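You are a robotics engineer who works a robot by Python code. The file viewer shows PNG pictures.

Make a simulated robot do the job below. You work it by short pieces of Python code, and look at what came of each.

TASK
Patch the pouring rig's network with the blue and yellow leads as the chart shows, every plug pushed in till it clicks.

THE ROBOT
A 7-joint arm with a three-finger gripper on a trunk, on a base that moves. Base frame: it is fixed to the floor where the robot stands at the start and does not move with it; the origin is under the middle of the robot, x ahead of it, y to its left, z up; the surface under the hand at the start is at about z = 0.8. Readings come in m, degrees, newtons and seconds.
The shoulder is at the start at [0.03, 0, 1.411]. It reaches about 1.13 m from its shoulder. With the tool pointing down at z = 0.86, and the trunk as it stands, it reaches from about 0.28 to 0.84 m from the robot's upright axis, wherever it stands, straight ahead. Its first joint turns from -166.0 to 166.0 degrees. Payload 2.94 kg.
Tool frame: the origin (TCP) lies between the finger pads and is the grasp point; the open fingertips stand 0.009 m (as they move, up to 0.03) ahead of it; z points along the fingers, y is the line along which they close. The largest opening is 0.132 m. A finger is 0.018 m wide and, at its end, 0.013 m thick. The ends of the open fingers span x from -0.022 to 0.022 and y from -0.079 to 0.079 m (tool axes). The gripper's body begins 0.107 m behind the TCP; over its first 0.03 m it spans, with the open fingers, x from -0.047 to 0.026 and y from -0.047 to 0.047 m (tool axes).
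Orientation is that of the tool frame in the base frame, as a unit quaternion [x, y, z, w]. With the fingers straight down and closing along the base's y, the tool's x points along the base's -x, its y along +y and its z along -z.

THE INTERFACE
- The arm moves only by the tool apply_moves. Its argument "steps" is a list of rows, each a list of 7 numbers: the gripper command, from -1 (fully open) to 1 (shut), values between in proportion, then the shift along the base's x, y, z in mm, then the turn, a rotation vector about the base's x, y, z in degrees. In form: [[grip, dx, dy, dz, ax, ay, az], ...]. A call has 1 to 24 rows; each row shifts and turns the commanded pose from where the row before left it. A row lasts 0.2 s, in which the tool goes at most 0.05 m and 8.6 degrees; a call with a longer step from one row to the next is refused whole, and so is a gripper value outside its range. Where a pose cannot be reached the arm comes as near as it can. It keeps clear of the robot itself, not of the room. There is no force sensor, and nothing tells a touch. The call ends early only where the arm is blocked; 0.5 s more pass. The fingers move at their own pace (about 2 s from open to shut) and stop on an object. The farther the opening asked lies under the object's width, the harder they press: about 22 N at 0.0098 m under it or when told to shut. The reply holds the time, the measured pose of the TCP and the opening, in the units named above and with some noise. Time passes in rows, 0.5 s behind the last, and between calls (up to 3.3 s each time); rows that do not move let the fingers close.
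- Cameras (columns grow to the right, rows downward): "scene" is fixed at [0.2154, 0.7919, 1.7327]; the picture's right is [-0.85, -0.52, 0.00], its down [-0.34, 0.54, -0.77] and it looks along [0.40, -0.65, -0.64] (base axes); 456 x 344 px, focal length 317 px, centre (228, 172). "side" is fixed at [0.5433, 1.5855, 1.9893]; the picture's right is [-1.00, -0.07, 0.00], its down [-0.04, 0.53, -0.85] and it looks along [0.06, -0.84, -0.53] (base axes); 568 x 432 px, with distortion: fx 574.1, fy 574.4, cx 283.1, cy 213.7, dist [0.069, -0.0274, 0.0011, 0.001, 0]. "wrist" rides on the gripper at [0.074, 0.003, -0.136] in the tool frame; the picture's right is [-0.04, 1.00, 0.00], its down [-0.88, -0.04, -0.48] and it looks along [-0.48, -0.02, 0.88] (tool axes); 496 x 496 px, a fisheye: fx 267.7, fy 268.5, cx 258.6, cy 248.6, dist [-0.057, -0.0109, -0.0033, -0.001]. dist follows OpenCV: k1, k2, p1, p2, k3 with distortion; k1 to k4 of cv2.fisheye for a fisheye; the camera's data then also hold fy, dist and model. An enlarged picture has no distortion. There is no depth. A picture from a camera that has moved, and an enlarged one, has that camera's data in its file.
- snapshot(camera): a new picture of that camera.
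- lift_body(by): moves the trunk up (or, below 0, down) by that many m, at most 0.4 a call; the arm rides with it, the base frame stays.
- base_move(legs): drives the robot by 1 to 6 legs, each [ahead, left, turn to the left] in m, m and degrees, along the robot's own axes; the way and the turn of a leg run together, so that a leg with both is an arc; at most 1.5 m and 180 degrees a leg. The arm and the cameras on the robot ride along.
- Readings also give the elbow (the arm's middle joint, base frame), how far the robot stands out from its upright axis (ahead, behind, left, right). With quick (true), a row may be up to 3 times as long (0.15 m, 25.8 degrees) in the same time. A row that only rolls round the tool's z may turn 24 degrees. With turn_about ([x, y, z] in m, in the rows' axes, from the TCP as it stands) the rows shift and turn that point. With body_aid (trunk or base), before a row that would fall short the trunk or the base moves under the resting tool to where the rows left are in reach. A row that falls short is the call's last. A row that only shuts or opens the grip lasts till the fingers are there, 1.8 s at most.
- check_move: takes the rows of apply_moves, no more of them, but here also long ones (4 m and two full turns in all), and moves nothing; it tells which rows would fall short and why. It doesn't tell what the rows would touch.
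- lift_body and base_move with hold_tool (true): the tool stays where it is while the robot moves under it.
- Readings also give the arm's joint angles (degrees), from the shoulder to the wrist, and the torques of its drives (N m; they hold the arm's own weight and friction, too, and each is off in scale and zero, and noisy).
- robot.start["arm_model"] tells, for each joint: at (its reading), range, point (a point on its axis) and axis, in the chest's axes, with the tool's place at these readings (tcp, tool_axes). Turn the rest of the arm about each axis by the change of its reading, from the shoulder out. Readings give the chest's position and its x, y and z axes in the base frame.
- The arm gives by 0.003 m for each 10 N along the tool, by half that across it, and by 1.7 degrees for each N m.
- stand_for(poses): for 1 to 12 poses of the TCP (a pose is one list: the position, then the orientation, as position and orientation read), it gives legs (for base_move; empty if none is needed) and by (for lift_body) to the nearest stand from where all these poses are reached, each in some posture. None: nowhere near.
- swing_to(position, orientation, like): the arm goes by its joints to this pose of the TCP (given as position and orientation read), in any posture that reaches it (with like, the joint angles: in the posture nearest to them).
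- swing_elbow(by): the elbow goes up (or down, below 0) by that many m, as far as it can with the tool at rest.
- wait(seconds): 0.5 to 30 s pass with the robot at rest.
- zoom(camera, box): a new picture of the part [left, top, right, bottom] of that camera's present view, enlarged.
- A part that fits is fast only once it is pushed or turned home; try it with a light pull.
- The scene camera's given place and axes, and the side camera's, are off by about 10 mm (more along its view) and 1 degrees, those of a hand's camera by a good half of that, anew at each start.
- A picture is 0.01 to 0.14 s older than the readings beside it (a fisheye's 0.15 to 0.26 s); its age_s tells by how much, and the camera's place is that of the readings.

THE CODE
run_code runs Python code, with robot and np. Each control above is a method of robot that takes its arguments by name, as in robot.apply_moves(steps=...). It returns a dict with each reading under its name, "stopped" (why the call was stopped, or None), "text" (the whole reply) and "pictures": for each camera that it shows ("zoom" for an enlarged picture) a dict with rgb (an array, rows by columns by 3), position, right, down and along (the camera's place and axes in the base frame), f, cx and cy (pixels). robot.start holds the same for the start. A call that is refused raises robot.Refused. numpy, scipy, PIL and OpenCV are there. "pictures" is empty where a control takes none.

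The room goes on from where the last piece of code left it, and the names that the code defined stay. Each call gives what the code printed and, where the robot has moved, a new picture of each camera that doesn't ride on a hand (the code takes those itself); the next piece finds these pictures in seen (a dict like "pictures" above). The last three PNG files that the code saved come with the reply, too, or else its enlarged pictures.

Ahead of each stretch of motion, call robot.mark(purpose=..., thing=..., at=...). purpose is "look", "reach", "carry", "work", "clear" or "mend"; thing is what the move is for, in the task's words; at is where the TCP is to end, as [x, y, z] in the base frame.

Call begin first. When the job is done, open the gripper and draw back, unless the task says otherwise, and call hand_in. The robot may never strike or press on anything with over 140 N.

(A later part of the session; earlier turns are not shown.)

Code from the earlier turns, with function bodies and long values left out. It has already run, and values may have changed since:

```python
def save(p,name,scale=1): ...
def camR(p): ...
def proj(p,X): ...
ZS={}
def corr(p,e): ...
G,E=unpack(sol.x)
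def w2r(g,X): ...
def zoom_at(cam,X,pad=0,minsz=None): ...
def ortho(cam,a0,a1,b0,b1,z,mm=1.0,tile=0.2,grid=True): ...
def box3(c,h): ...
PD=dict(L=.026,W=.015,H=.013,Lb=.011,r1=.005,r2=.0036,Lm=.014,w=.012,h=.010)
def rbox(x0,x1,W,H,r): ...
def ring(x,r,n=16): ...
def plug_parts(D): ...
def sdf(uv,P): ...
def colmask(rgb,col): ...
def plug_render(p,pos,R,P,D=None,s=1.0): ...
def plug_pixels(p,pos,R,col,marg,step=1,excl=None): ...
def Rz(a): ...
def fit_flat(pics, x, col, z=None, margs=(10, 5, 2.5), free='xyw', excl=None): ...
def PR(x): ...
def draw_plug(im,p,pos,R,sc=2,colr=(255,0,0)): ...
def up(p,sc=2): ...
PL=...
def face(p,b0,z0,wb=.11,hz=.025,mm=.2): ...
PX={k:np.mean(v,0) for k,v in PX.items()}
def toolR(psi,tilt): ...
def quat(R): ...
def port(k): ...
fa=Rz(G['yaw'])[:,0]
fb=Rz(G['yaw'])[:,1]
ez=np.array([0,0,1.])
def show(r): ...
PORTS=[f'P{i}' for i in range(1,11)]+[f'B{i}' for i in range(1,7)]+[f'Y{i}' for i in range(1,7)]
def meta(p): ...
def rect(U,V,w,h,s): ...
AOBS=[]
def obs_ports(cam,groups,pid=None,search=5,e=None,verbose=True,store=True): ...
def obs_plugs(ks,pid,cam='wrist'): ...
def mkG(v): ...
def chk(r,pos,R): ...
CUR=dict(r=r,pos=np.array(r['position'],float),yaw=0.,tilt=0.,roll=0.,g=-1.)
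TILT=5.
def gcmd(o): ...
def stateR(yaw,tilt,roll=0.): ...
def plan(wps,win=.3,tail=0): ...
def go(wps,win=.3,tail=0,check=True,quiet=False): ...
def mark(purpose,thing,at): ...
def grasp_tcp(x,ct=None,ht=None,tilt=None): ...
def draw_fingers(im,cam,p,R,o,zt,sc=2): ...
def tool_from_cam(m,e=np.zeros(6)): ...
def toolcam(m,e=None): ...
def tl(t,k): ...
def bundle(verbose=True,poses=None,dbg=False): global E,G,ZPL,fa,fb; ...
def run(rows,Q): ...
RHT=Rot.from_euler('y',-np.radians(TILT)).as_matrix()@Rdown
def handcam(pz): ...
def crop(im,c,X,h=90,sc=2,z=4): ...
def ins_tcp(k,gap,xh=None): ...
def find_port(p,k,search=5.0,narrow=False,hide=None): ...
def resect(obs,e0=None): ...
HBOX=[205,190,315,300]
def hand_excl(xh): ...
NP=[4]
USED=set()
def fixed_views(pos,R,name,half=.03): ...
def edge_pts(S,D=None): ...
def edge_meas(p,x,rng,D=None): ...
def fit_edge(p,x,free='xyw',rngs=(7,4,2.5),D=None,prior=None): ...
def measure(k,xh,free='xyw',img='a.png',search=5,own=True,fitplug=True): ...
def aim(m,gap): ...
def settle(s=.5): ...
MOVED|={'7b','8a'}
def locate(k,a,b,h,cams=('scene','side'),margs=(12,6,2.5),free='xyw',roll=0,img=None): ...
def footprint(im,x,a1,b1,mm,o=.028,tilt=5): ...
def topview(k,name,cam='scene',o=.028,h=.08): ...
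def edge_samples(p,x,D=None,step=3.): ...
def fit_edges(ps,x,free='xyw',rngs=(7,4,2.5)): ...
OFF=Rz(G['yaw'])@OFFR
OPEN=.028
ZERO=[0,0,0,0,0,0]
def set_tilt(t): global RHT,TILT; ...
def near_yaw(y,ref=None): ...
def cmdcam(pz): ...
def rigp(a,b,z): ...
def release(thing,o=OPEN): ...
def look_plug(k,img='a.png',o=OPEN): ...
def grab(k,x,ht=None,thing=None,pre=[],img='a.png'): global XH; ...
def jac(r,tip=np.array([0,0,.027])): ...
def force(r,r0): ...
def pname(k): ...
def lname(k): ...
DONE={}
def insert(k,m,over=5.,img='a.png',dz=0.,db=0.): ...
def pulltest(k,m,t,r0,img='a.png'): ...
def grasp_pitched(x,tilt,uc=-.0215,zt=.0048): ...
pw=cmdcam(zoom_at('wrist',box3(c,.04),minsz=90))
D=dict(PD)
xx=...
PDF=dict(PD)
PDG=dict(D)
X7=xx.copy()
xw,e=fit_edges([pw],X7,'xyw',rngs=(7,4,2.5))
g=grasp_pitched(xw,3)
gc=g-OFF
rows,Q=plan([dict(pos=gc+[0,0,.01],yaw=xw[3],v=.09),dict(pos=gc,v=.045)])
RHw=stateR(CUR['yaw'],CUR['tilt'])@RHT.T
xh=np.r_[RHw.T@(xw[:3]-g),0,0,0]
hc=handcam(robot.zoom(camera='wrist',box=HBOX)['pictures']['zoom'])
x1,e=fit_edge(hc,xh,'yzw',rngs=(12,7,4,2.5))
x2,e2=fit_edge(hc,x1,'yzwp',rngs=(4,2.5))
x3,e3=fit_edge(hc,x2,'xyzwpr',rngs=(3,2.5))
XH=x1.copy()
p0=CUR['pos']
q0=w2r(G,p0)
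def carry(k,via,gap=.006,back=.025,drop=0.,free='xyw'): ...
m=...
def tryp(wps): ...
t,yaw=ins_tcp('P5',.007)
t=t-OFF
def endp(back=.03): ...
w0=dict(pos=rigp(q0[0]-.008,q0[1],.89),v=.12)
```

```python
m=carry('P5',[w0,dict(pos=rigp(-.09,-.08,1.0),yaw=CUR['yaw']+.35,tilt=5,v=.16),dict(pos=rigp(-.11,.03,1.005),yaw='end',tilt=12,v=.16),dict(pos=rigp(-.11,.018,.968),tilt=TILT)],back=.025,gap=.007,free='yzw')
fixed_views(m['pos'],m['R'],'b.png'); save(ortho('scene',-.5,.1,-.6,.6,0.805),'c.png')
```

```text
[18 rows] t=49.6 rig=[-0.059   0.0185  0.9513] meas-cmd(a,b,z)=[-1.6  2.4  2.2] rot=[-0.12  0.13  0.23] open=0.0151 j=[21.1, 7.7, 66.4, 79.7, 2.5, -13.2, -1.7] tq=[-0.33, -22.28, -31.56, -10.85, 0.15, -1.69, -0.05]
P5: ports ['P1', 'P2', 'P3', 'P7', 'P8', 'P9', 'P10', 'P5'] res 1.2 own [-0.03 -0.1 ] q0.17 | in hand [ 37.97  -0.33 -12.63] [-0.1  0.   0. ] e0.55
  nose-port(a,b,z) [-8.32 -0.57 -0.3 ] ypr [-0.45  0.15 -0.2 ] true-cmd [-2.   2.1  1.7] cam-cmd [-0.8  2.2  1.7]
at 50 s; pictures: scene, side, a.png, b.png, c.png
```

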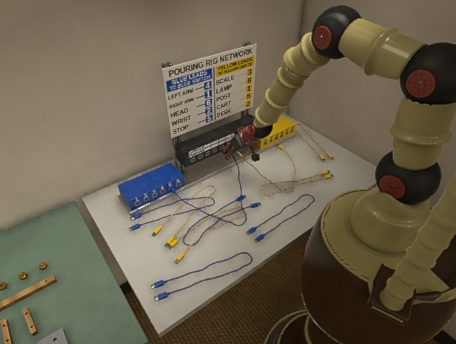

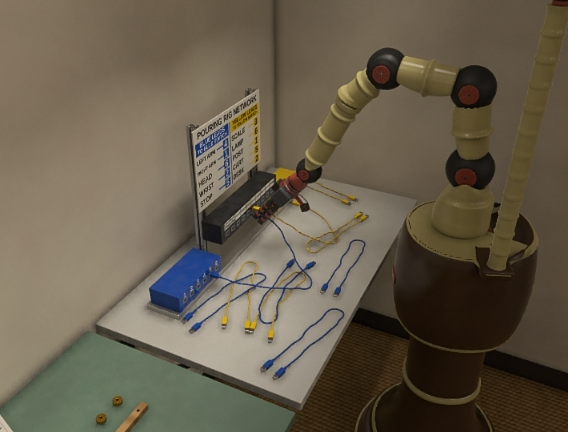

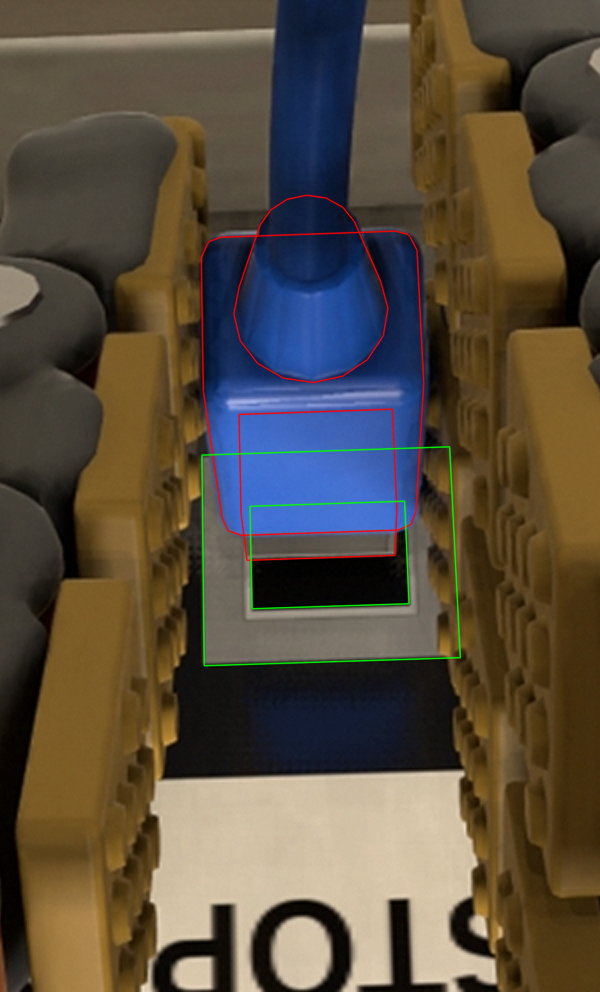

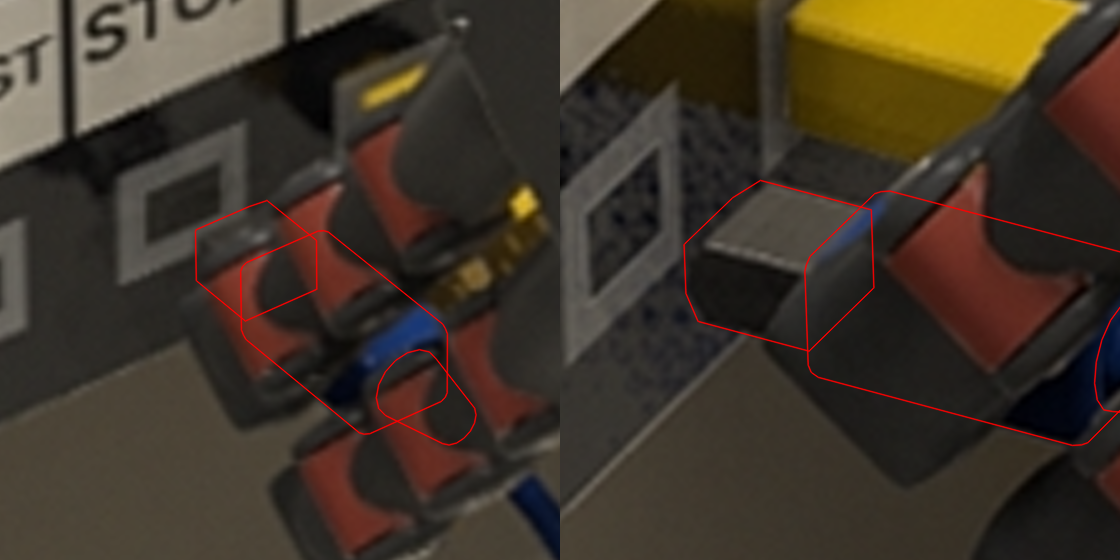

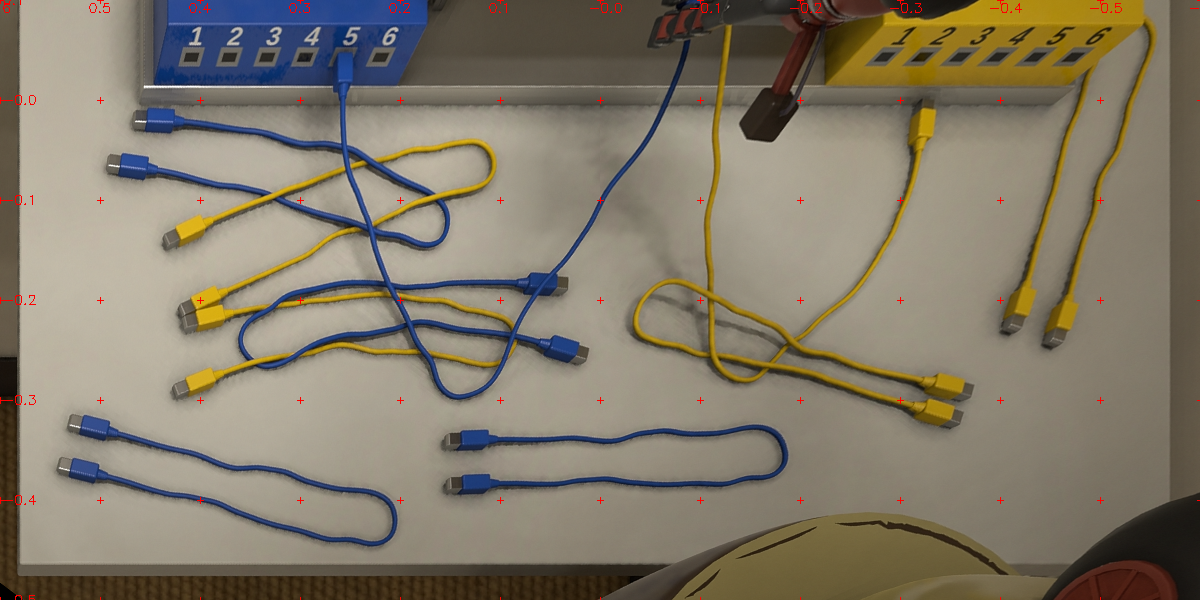

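```python
def insert(k,m,over=5.,img='a.png',dz=0.,db=0.,free='xyw'):
    r0=CUR['r']; t,yaw=aim(m,0); t=t+ez*dz*1e-3+fb*db*1e-3; what=f'{lname(k)} into {pname(k)}'; gap=-m['dn'][0]*1e-3
    m['t']=t; m['r0']=r0; m['off']=Rz(G['yaw']).T@(m['tp']-CUR['pos'])*1e3
    mark('work',what,t+OFF+fa*PD['Lm'])
    r=go([dict(pos=t-fa*min(gap,.002),yaw=yaw,v=.02),dict(pos=t+fa*.0055,v=.02)],win=.1,quiet=True); F=force(r,r0); print('entering',F.round(1))
    if F[0]>9: settle(); print('HIGH FORCE',force(CUR['r'],r0).round(1)); q=measure(k,m['x'],own=False,free=free); q['ok']=False; return q
    r=go([dict(pos=t+fa*(.0128+over*1e-3),v=.022)],win=.1,quiet=True); F1=force(r,r0); print('home',F1.round(1))
    return pulltest(k,m,img,free)
def pulltest(k,m,img='a.png',free='xyw',pull=.0031):
    t,r0=m['t'],m['r0']
    mark('work',f'{lname(k)} in {pname(k)}: light pull',t+OFF+fa*.0128)
    r=go([dict(pos=t+fa*(.0128-pull),v=.025)],win=.1,quiet=True); F2=force(r,r0); settle(); F2=(F2+force(CUR['r'],r0))/2
    m2=measure(k,m['x'],own=False,img=img,free=free); held=(Rz(G['yaw']).T@(m2['tp']-CUR['pos'])*1e3-m['off'])[0]
    depth=(Rz(G['yaw']).T@(m2['tp']-port(k)))[0]*1e3+(m['x'][0]+PD['Lm'])*1e3
    ok=depth>11.9 and held>2.0 and F2[0]<-4.5
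    print('pull',F2.round(1),'held back %.2f mm, depth by hand %.2f'%(held,depth),'HOLDS' if ok else 'CHECK'); m2['ok']=ok
    if ok: USED.add(k); DONE[k]=(round(depth,2),round(F2[0],1))
    return m2
m2=insert('P5',m,dz=.15,free='yzw'); fixed_views(m2['pos'],m2['R'],'b.png')
```

```text
entering [ 3.6  0.7 -1.2]
home [ 8.2  1.  -1.1]
P5: ports ['P1', 'P2', 'P3', 'P7', 'P8', 'P9', 'P10'] res 0.9 own [0. 0.] q9.00 | in hand [ 37.97  -0.63 -12.46] [-0.6  0.   0. ] e0.51
  nose-port(a,b,z) [13.75 -0.18 -0.09] ypr [-0.19  0.16 -0.16] true-cmd [2.1 2.1 1.3] cam-cmd [3.2 1.2 2.6]
pull [-10.8  -2.4   6.9] held back 4.05 mm, depth by hand 13.79 HOLDS
at 54 s; pictures: scene, side, a.png, b.png
```

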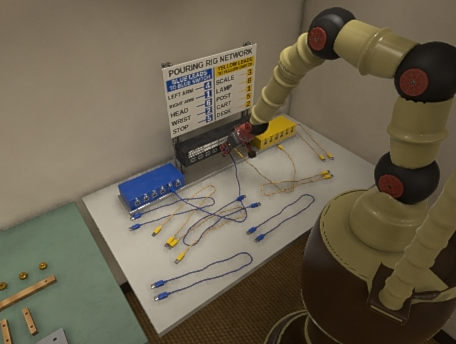

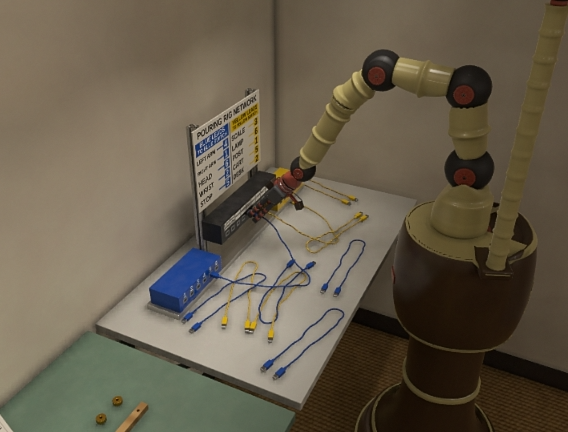

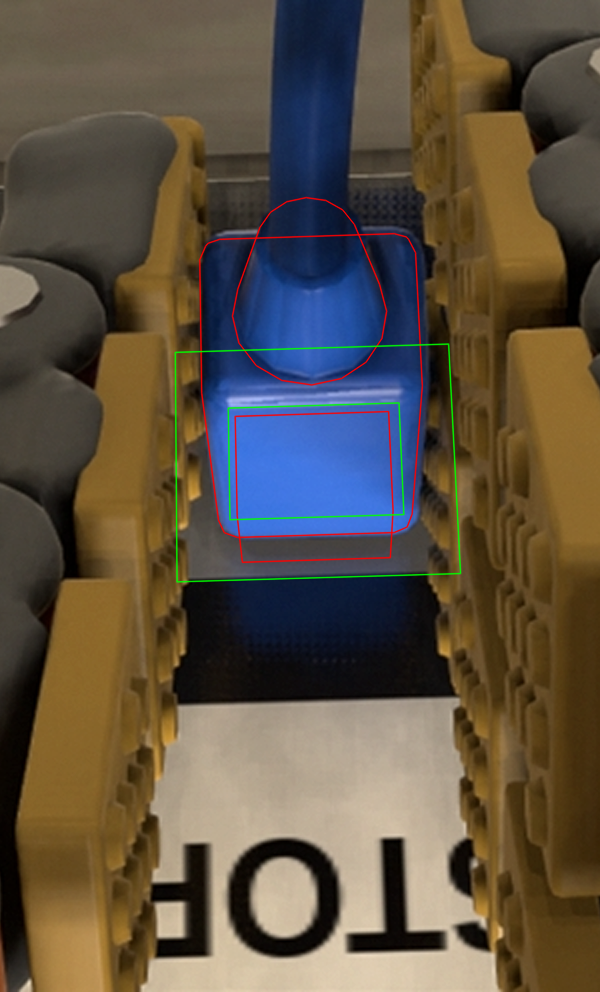

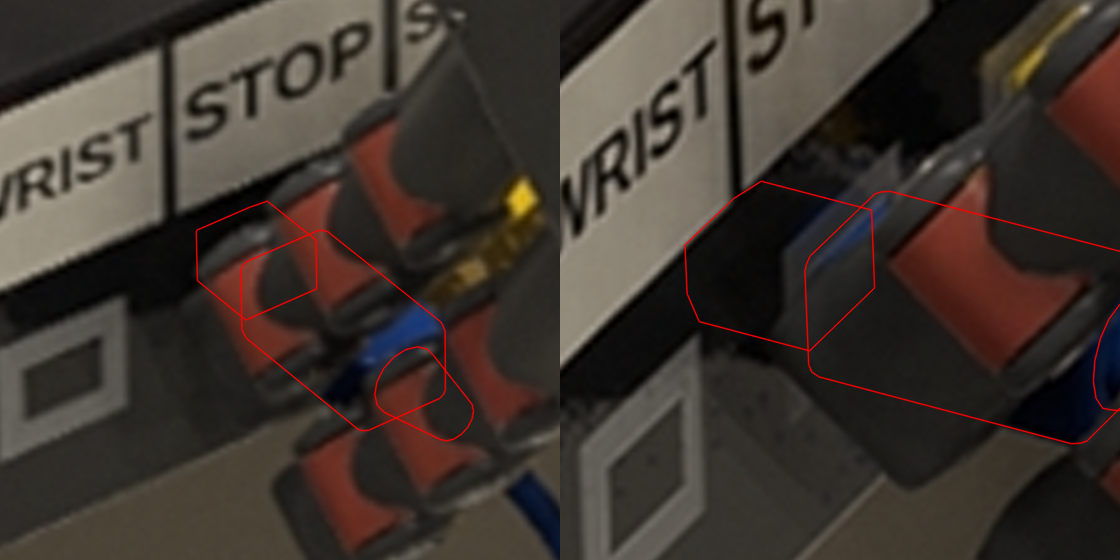

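```python
PD.update(PDF); set_tilt(5.)
def locate(k,a,b,h,cams=('scene','side'),img=None,roll=0):
    x=np.r_[rigp(a,b,ZPL+(.001 if roll else 0)),G['yaw']+np.radians(h),0,np.radians(roll)]; c=x[:3]+Rz(x[3])@[-.012,0,0]
    pics=[corr(zoom_at(cam,box3(c,.04),minsz=70),E[cam]) for cam in cams]
    PD.update(PDG)
    try:
        x,e=fit_flat(pics,x,PL[k][0],margs=(12,6,2.5)); x,e1=fit_edges(pics,x,rngs=(6,4,2.5)); x2,e2=fit_edges(pics,x,'xyzwpr',rngs=(4,2.5))
        print(k,w2r(G,x[:3]).round(4),'hd %.1f col %.2f edge %.2f | free dz %.1f p %.1f r %.1f e %.2f'%(np.degrees(x[3]-G['yaw']),e,e1,(x2[2]-x[2])*1e3,np.degrees(x2[4]),np.degrees(x2[5]),e2)); PX[k]=x
        c=x[:3]+Rz(x[3])@[-.012,0,0]; im=np.hstack([crop(draw_plug(up(p,3),p,*PR(x),sc=3),p,c,h=200,sc=3,z=1) for p in pics])
    finally: PD.update(PDF)
    if img: save(im,img)
    return im
locate('8b',-.014,-.322,-4,img='b.png')
release('blue lead',.023)
x=PX['8b']; g=grasp_tcp(x); gc=g-OFF; q1=w2r(G,gc); zt=stateR(CUR['yaw'],CUR['tilt'])[:,2]; mark('reach','yellow lead',g)
p1=CUR['pos']-zt*.03+ez*.012; q0=w2r(G,p1)
wp=[dict(pos=p1,v=.1),dict(pos=rigp(-.085,.012,1.01),tilt=10,g=gcmd(OPEN)),dict(pos=rigp(-.075,q1[1]+.04,.975),tilt=5,yaw=x[3]),dict(pos=gc+[0,0,.06]-fa*.006),dict(pos=gc+[0,0,.03],v=.12)]
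print(tryp(wp)); go(wp); settle(); x1=look_plug('8b')
```

```text
8b [-0.0138 -0.3222  0.805 ] hd -6.7 col 0.46 edge 0.52 | free dz 0.8 p 1.4 r -0.5 e 0.49
released 0.0234 55.0 [-0.46, -23.33, -31.87, -10.69, -0.09, -1.65, 0.1]
(18, 'every row is in reach')
[18 rows] t=59.1 rig=[-0.042  -0.3198  0.86  ] meas-cmd(a,b,z)=[-1.9  1.4  0.9] rot=[0.17 0.06 0.23] open=0.0281 j=[49.0, 49.1, 36.4, 49.6, 2.9, 40.2, -22.9] tq=[0.29, -33.01, -34.61, -13.62, 0.13, -0.07, 0.0]
8b shift in plug axes [2.25 0.84 0.  ] dyaw -0.73 e 0.81 mono dz 0.88
at 60 s; pictures: scene, side, b.png, a.png
```

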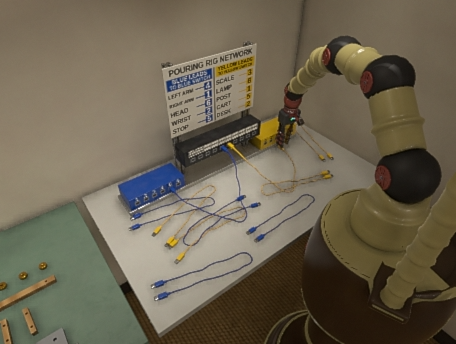

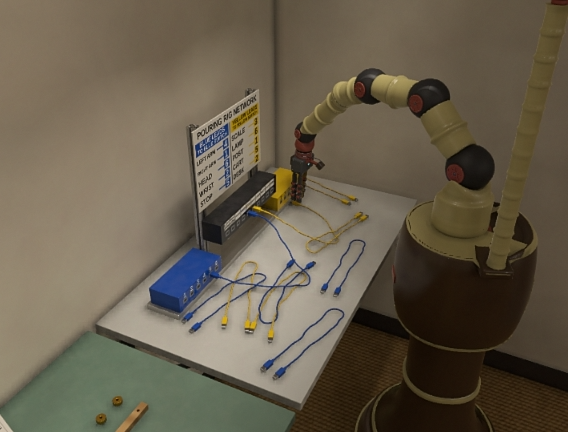

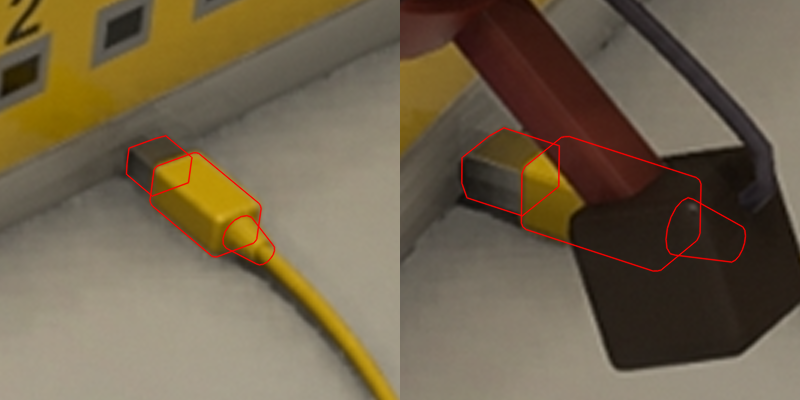

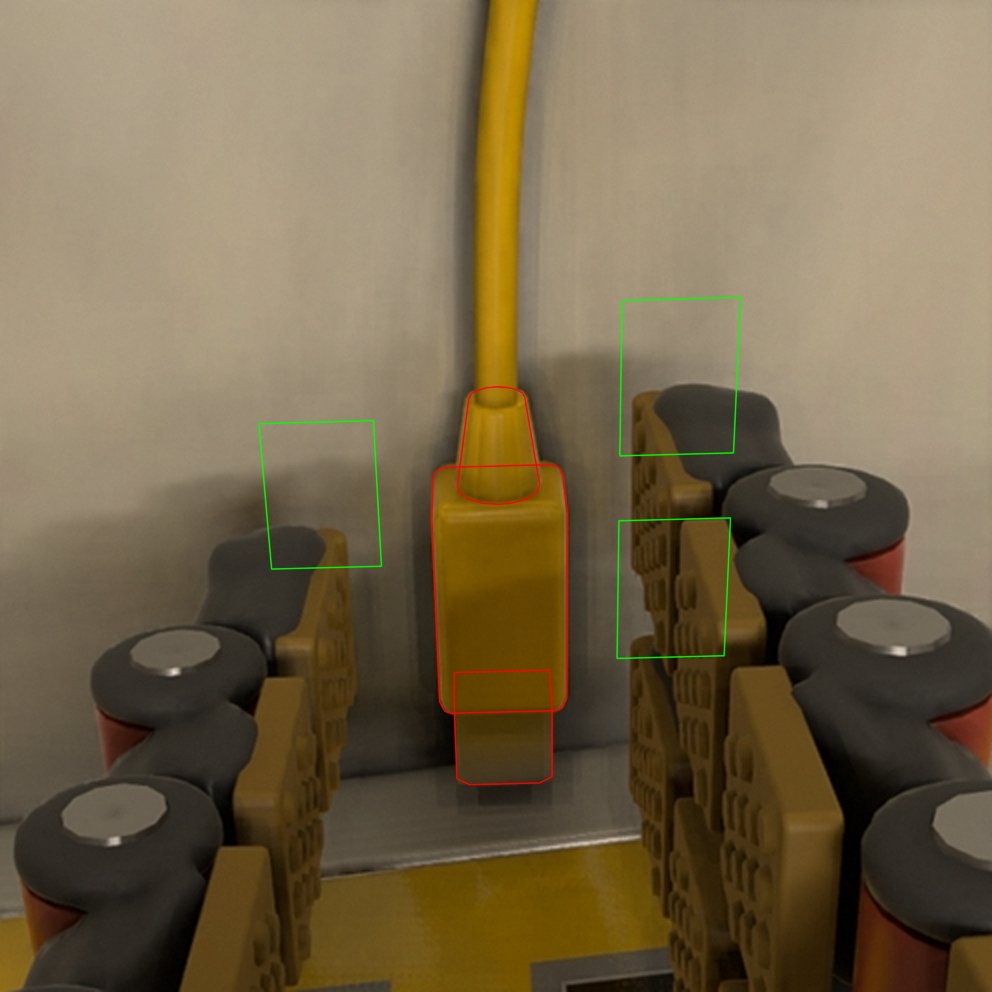

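```python
OFFS=[]
def true_off(verbose=True):
    """true minus commanded TCP from the sockets that the wrist camera sees"""
    pz=robot.snapshot(camera='wrist')['pictures']['wrist']; c=cmdcam(pz); ks=[]
    for k in PORTS:
        if k in USED: continue
        v=(port(k)-c['position'])@camR(c); u=proj(c,port(k))[0]; d=port(k)-c['position']
        if v[2]>.03 and np.linalg.norm(v)<.33 and 15<u[0]<481 and 15<u[1]<400 and d@fa/np.linalg.norm(d)>.2: ks.append(k)
    pid=f's{NP[0]}'; NP[0]+=1; obs=obs_ports('wrist',[[k] for k in ks],pid=pid,search=5,store=False,verbose=False) if ks else []
    if len(obs)<3: print('no fix from sockets',[o[3] for o in obs]); return None
    e,rs=resect(obs); tp,tR=tool_from_cam(pz,e); o=Rz(G['yaw']).T@(tp-CUR['pos']); OFFS.append((w2r(G,tp),o))
    print('true-cmd',(o*1e3).round(2),[q[3] for q in obs],'res',np.abs(rs).max().round(1)); return o
o=true_off()
if o is not None: OFF=Rz(G['yaw'])@o
x1=look_plug('8b')
grab('8b',x1,img='b.png'); p0=CUR['pos']
m=carry('Y3',[dict(pos=p0-fa*.012+ez*.012,v=.07)],back=.012)
fixed_views(m['pos'],m['R'],'c.png')
```

```text
no fix from sockets ['Y1', 'Y6']
8b shift in plug axes [2.26 0.83 0.  ] dyaw -0.75 e 0.82 mono dz 0.95
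[5 rows] t=61.7 rig=[-0.0385 -0.3197  0.8303] meas-cmd=[-0.8  0.7  1.2] open=0.0155 tq=[0.05, -34.48, -32.92, -12.81, -0.14, -0.07, -0.05] stop=None
expected [ 27.29  -0.   -26.04] fit [ 27.12  -0.39 -26.04] -0.78 0.78 | mono [ 26.89  -0.39 -25.75] 0.77 | +pitch [ 26.96  -0.39 -25.83] -0.2
[5 rows] t=63.2 rig=[-0.0467 -0.313   0.8741] meas-cmd(a,b,z)=[-1.4  1.5  1.5] rot=[0.17 0.14 0.37] open=0.0155 j=[48.9, 46.7, 36.9, 51.5, 3.7, 40.5, -31.1] tq=[-0.51, -33.11, -34.21, -13.26, 0.14, 0.09, -0.08]
Y3: ports ['Y1', 'Y5', 'Y6', 'Y3'] res 1.0 own [-0.11 -0.21] q0.35 | in hand [ 26.9   -0.39 -26.04] [-0.8  0.   0. ] e0.48
  nose-port(a,b,z) [-8.38 -1.03 -0.8 ] ypr [0.28 0.33 0.04] true-cmd [-2.7  0.9  1.3] cam-cmd [-1.6  1.   1.1]
at 64 s; pictures: scene, side, b.png, a.png, c.png
```

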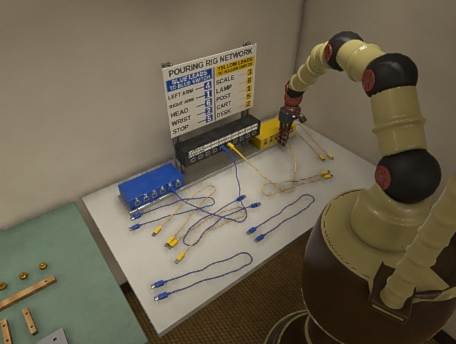

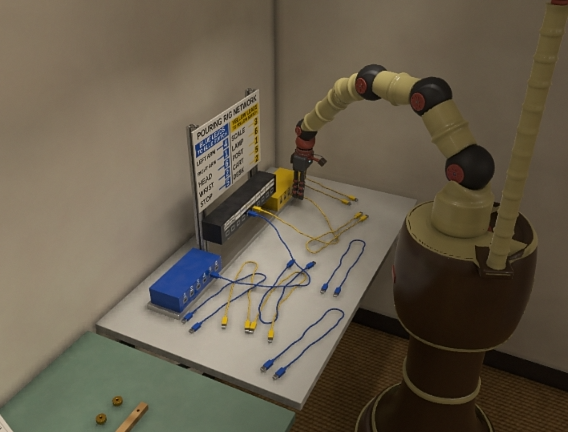

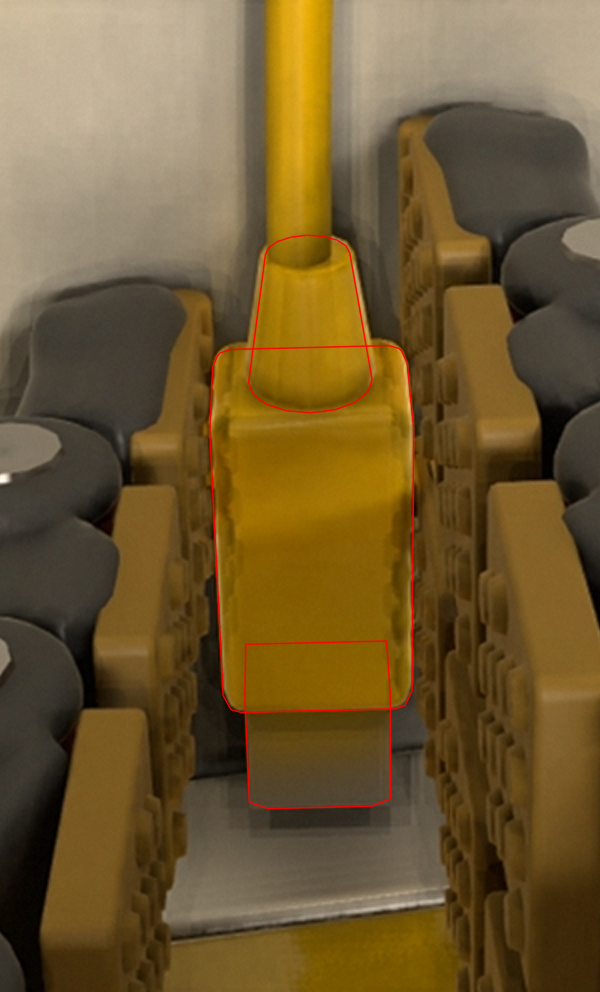

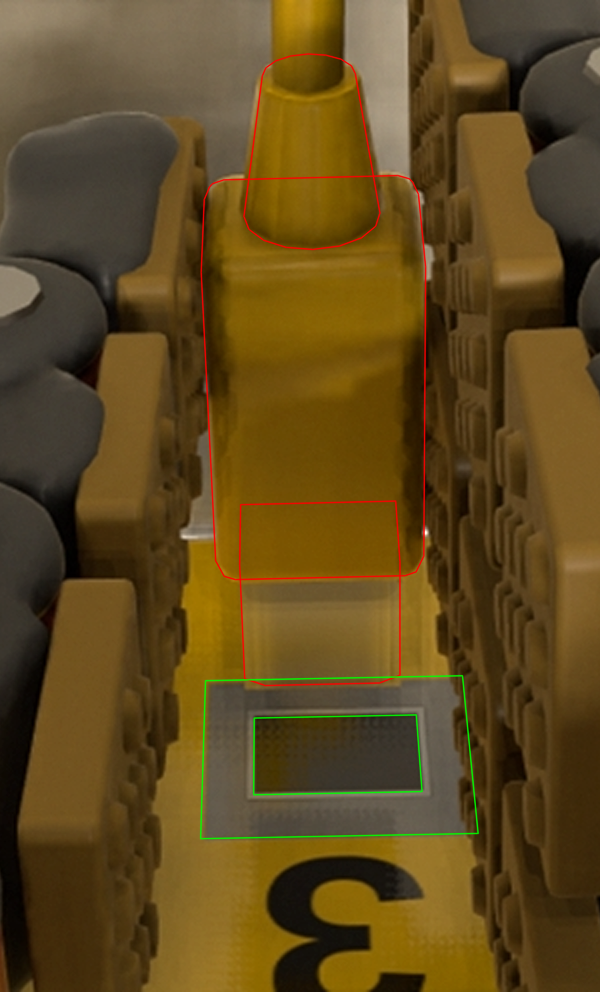

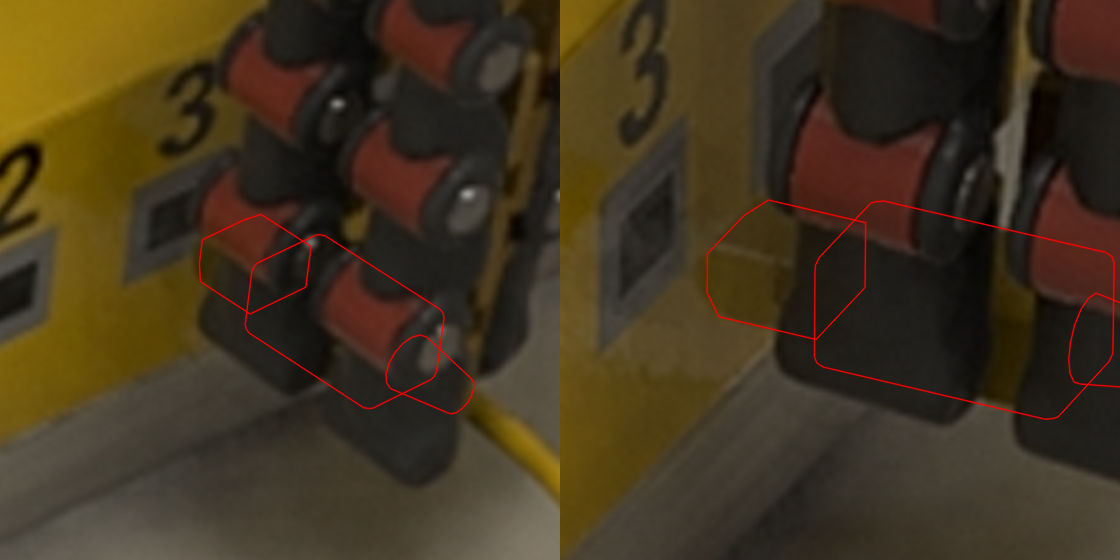

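```python
AOBS.extend(m['obs'])
m2=insert('Y3',m,dz=-.4); OFF=Rz(G['yaw'])@np.array([-.0022,.0012,.0014])
save(ortho('scene',-.5,.1,-.6,.6,0.805),'b.png')
```

```text
entering [ 4.6  0.7 -0.2]
home [17.1  1.6 -4.9]
Y3: ports ['Y1', 'Y5', 'Y6'] res 0.3 own [0. 0.] q9.00 | in hand [ 26.73  -0.63 -26.04] [-1.4  0.   0. ] e0.51
  nose-port(a,b,z) [12.54  0.03 -1.17] ypr [-0.72  0.22  0.07] true-cmd [0.2 1.4 0.5] cam-cmd [1.7 1.5 0.7]
pull [-3.3 -0.   1.9] held back 2.96 mm, depth by hand 12.81 CHECK
at 67 s; pictures: scene, side, a.png, b.png
```

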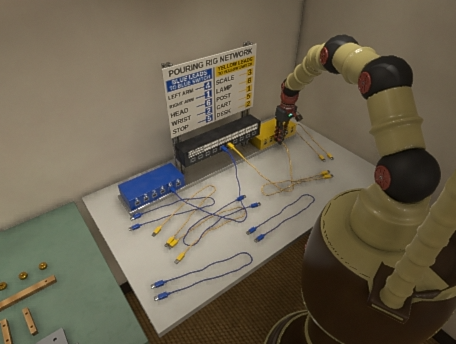

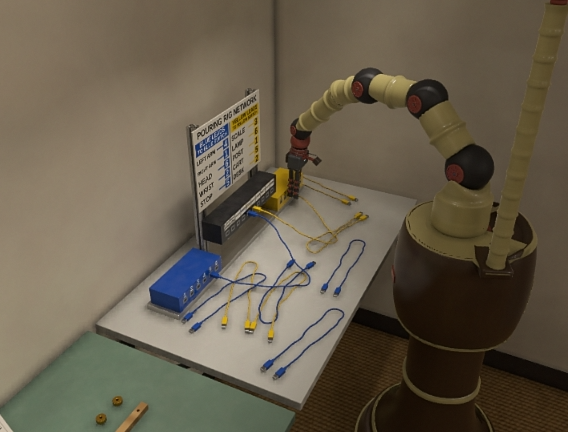

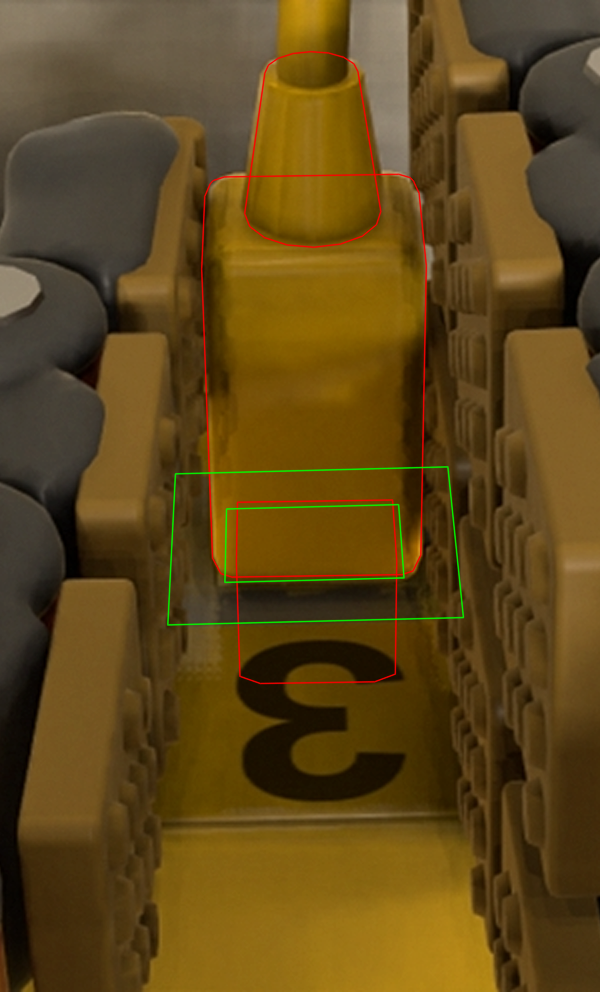

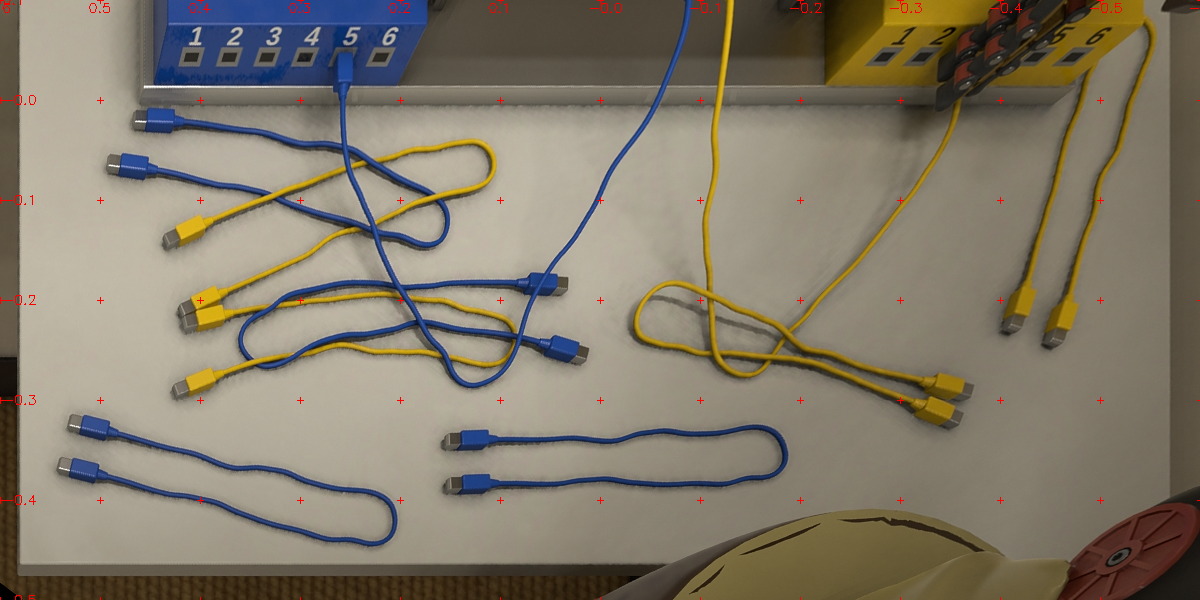

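```python
m2=pulltest('Y3',m,pull=.0047)
locate('9a',-.287,-.364,-100,img='b.png');locate('9b',-.314,-.352,-110,img='c.png')
```

```text
Y3: ports ['Y1', 'Y5', 'Y6'] res 0.4 own [0. 0.] q9.00 | in hand [ 26.79  -0.6  -26.04] [-1.3  0.   0. ] e0.49
  nose-port(a,b,z) [12.19 -0.05 -1.18] ypr [-0.57  0.08  0.18] true-cmd [1.4 1.2 0.4] cam-cmd [ 2.5  1.4 -0.1]
pull [-9.  -1.7  3.9] held back 4.08 mm, depth by hand 12.33 HOLDS
9a [-0.2897 -0.3573  0.805 ] hd -105.1 col 0.21 edge 0.80 | free dz -0.1 p 0.5 r -1.5 e 0.82
9b [-0.3159 -0.3466  0.805 ] hd -113.0 col 0.19 edge 0.87 | free dz -0.3 p 0.8 r -1.3 e 0.90
at 68 s; pictures: scene, side, a.png, b.png, c.png
```

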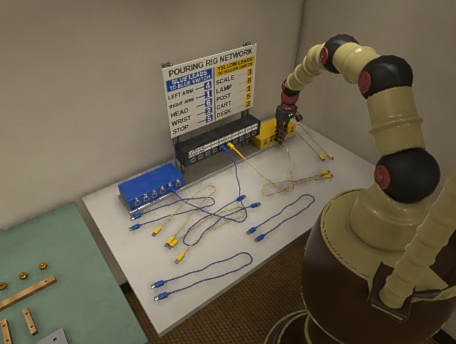

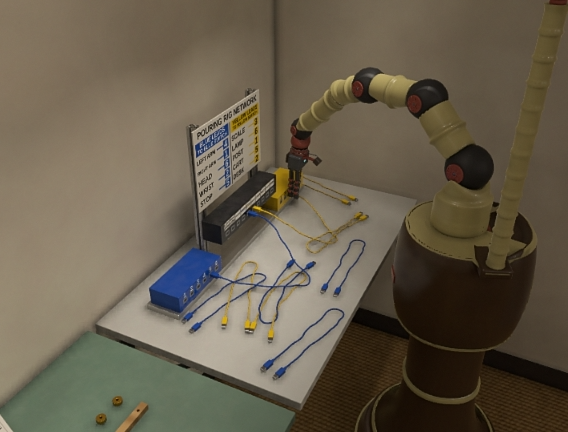

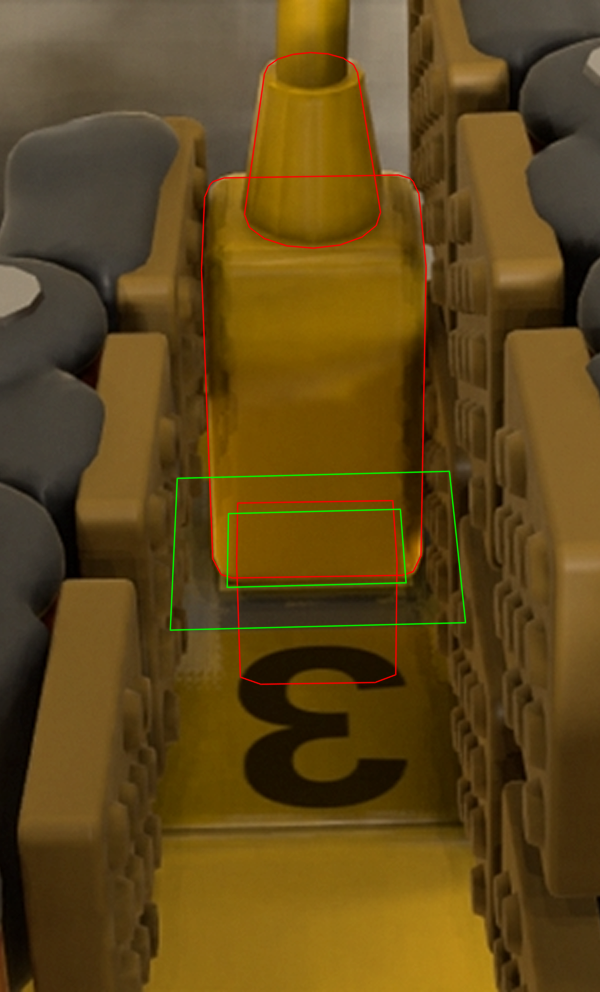

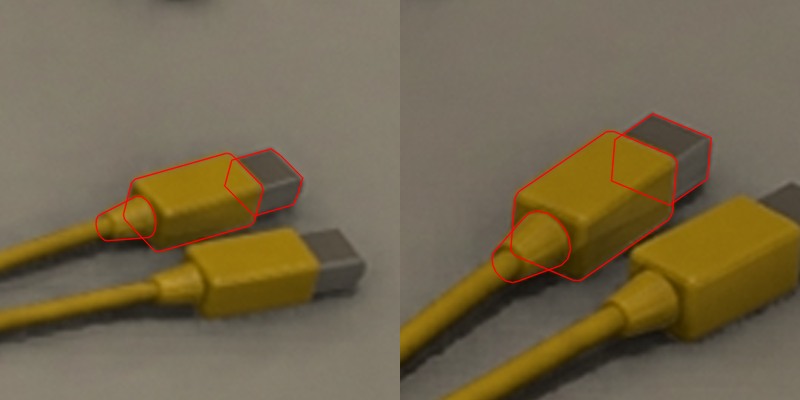

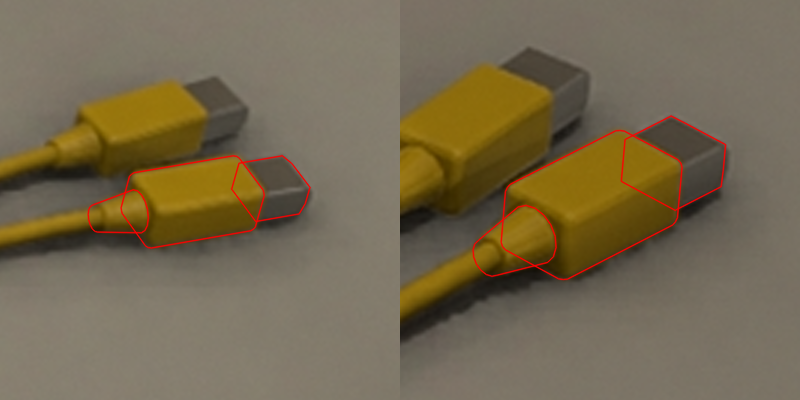

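```python
import functools
pulltest.__defaults__=('a.png','xyw',.0043)
def to_hover(k,via=[],h=.03,o=OPEN,dxy=(0,0),yaw=None,up=.03,zc=None,thing=None):
    x=PX[k]; g=grasp_tcp(x); mark('reach',thing or ('blue lead' if PL[k][0]=='b' else 'yellow lead'),g); gc=g-OFF+Rz(x[3])@[dxy[0],dxy[1],0]
    yaw=near_yaw(x[3]) if yaw is None else yaw; q0=w2r(G,CUR['pos']); zc=zc or max(q0[2]+up+.01,.92)
    wp=[dict(pos=rigp(q0[0]-.005,q0[1],q0[2]+up),v=.11)]+via+[dict(pos=np.r_[gc[:2],zc],yaw=yaw,tilt=TILT,g=gcmd(o)),dict(pos=gc+[0,0,h],v=.14)]
    go(wp); settle()
release('yellow lead',.025)
to_hover('9a',dxy=(-.02,.009),via=[dict(pos=rigp(-.08,-.31,.925),yaw=G['yaw']-.3)],zc=.90)
x1=look_plug('9a'); x1b=look_plug('9b','b.png')
print('9b in 9a axes',(Rz(x1[3]).T@(x1b[:3]-x1[:3])*1e3).round(1),np.degrees(x1b[3]-x1[3]))
```

```text
released 0.0249 69.0 [-0.22, -34.48, -34.29, -13.09, 0.22, -0.02, -0.09]
[18 rows] t=72.9 rig=[-0.2688 -0.3149  0.8603] meas-cmd(a,b,z)=[-2.3  0.3  0.7] rot=[0.12 0.14 0.24] open=0.028 j=[56.2, 23.6, 54.0, 76.5, -11.2, 24.6, 80.5] tq=[-1.51, -26.23, -29.24, -9.54, -0.18, 0.07, 0.05]
9a shift in plug axes [0.41 0.84 0.  ] dyaw -0.36 e 0.64 mono dz -0.42
9b shift in plug axes [0.67 1.8  0.  ] dyaw 1.39 e 0.25 mono dz 2.18
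9b in 9a axes [ -2.9 -27.3   0. ] -6.143168723630241
at 73 s; pictures: scene, side, a.png, b.png
```

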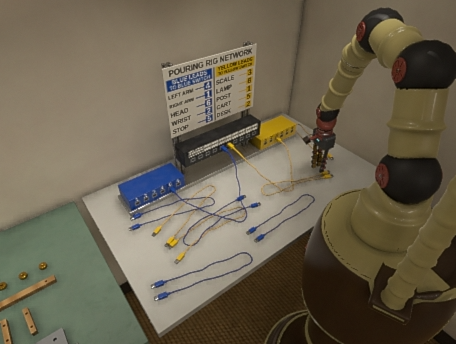

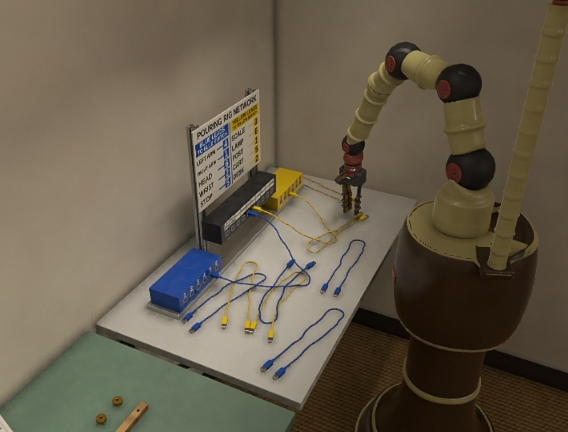

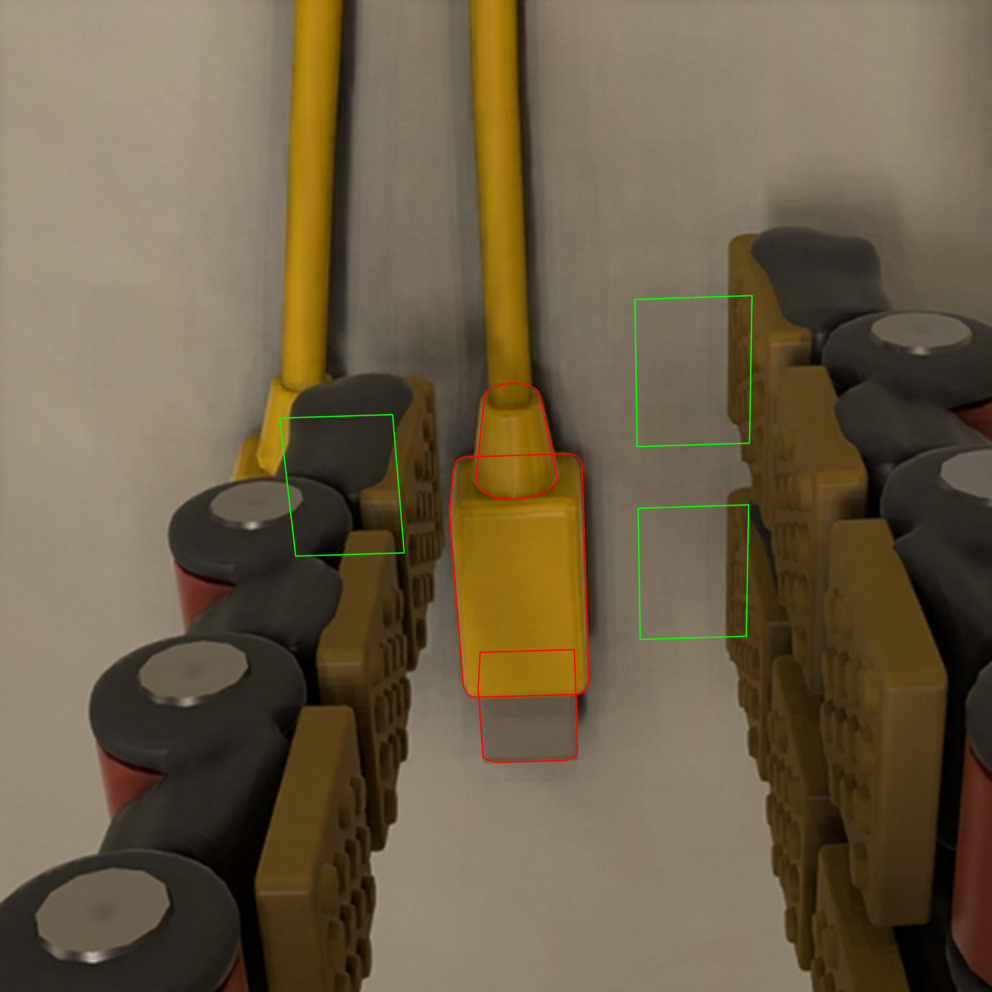

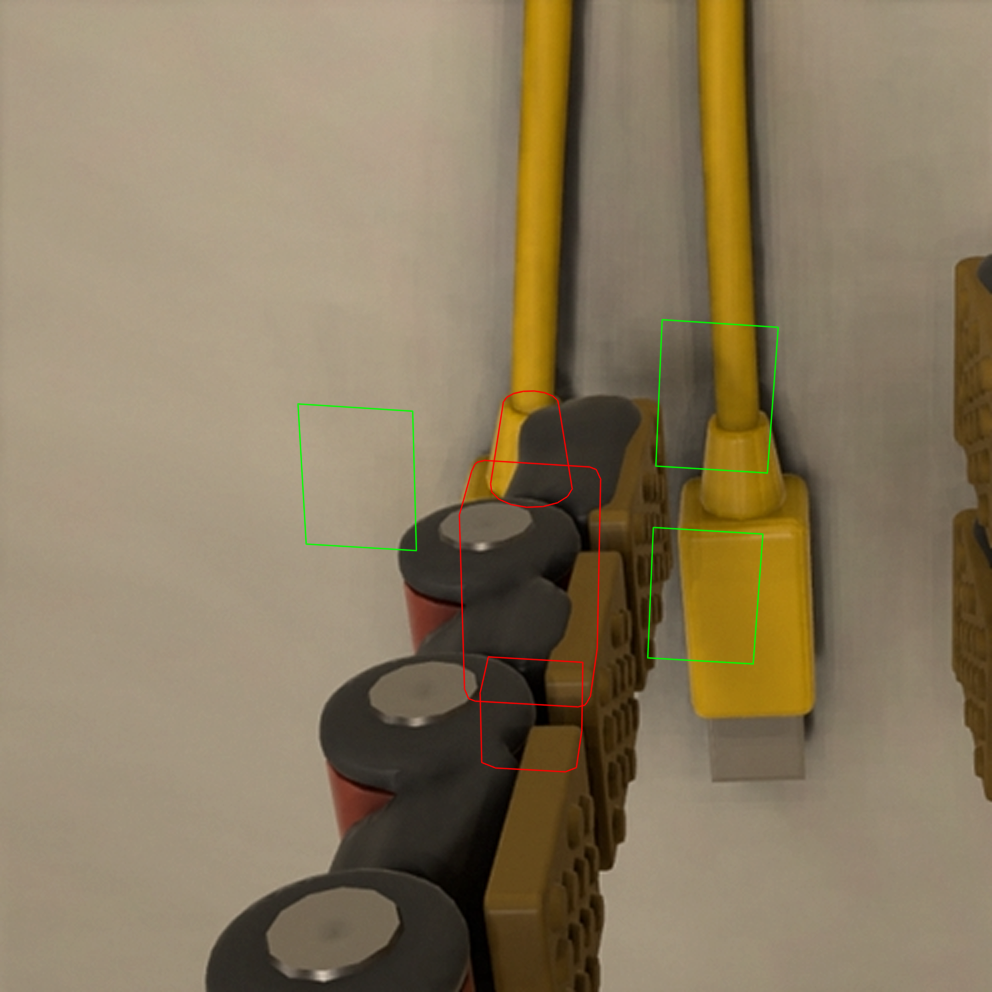

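```python
def grab(k,x,ht=None,thing=None,pre=None,img='a.png'):
    global XH
    MOVED.add(k); PX[k]=x
    g=grasp_tcp(x,ht=ht); mark('reach',thing or ('blue lead' if PL[k][0]=='b' else 'yellow lead'),g); gc=g-OFF; yaw=near_yaw(x[3],CUR['yaw'])
    if pre is None: wp=[dict(pos=gc+[0,0,.010],yaw=yaw,tilt=TILT,v=.1),dict(pos=gc,v=.045)]
    else: wp=[dict(pos=gc+Rz(x[3])@np.array(d)*1e-3,yaw=yaw,tilt=TILT,v=v,T=.2) for d,v in pre]
    rows,Q=plan(wp,win=.3 if pre is None else .1)
    assert len(rows)<24
    t=robot.check_move(steps=rows)['text']; assert 'every row is in reach' in t,t
    r=run(rows+[[1.]+ZERO],Q)
    xh=np.r_[Rz(x[3]).T@(x[:3]-(CUR['pos']+OFF)),0,0,0]; xh[1]=-.0003; xh[3]=-.01
    hc=handcam(robot.zoom(camera='wrist',box=HBOX)['pictures']['zoom']); x1,e=fit_edge(hc,xh,rngs=(16,10,7,4,2.5)); x2,e2=fit_edge(hc,x1,'xyzw',rngs=(3,2.5)); x3,e3=fit_edge(hc,x2,'xyzwp',rngs=(3,2.5))
    print('expected',(xh[:3]*1e3).round(2),'fit',(x1[:3]*1e3).round(2),np.degrees(x1[3]).round(2),round(e,2),'| mono',(x2[:3]*1e3).round(2),round(e2,2),'| +pitch',(x3[:3]*1e3).round(2),np.degrees(x3[4]).round(1))
    XH=(x1+x2)/2 if abs(x2[2]-x1[2])<.0016 else x1; ZS['hand']=hc
    if img: save(draw_plug(np.clip(up(hc)*1.5,0,255).astype(np.uint8),hc,*PR(XH))[:,200:800],img)
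    return e>.6 and .0138<r['opening']<.0163 and XH[0]>.0255
ok=grab('9a',x1,pre=[((-20,9.3,14),.08),((-20,9.3,0),.04),((-20,-2,0),.04),((-12,2.5,0),.04),((0,2,0),.04),((0,0,0),.03)]); print(ok)
save(zoom_at('side',box3(x1[:3],.06)),'b.png',2)
```

```text
[10 rows] t=76.1 rig=[-0.2798 -0.3306  0.8315] meas-cmd=[-0.3  2.3  1.9] open=0.015 tq=[-0.59, -24.98, -28.79, -8.92, -0.05, 0.14, -0.11] stop=None
expected [ 27.29  -0.3  -26.04] fit [ 30.44  -1.15 -26.04] -2.33 0.52 | mono [ 31.48  -1.17 -26.93] 0.58 | +pitch [ 31.96  -1.21 -26.78] -1.0
False
at 76 s; pictures: scene, side, a.png, b.png
```

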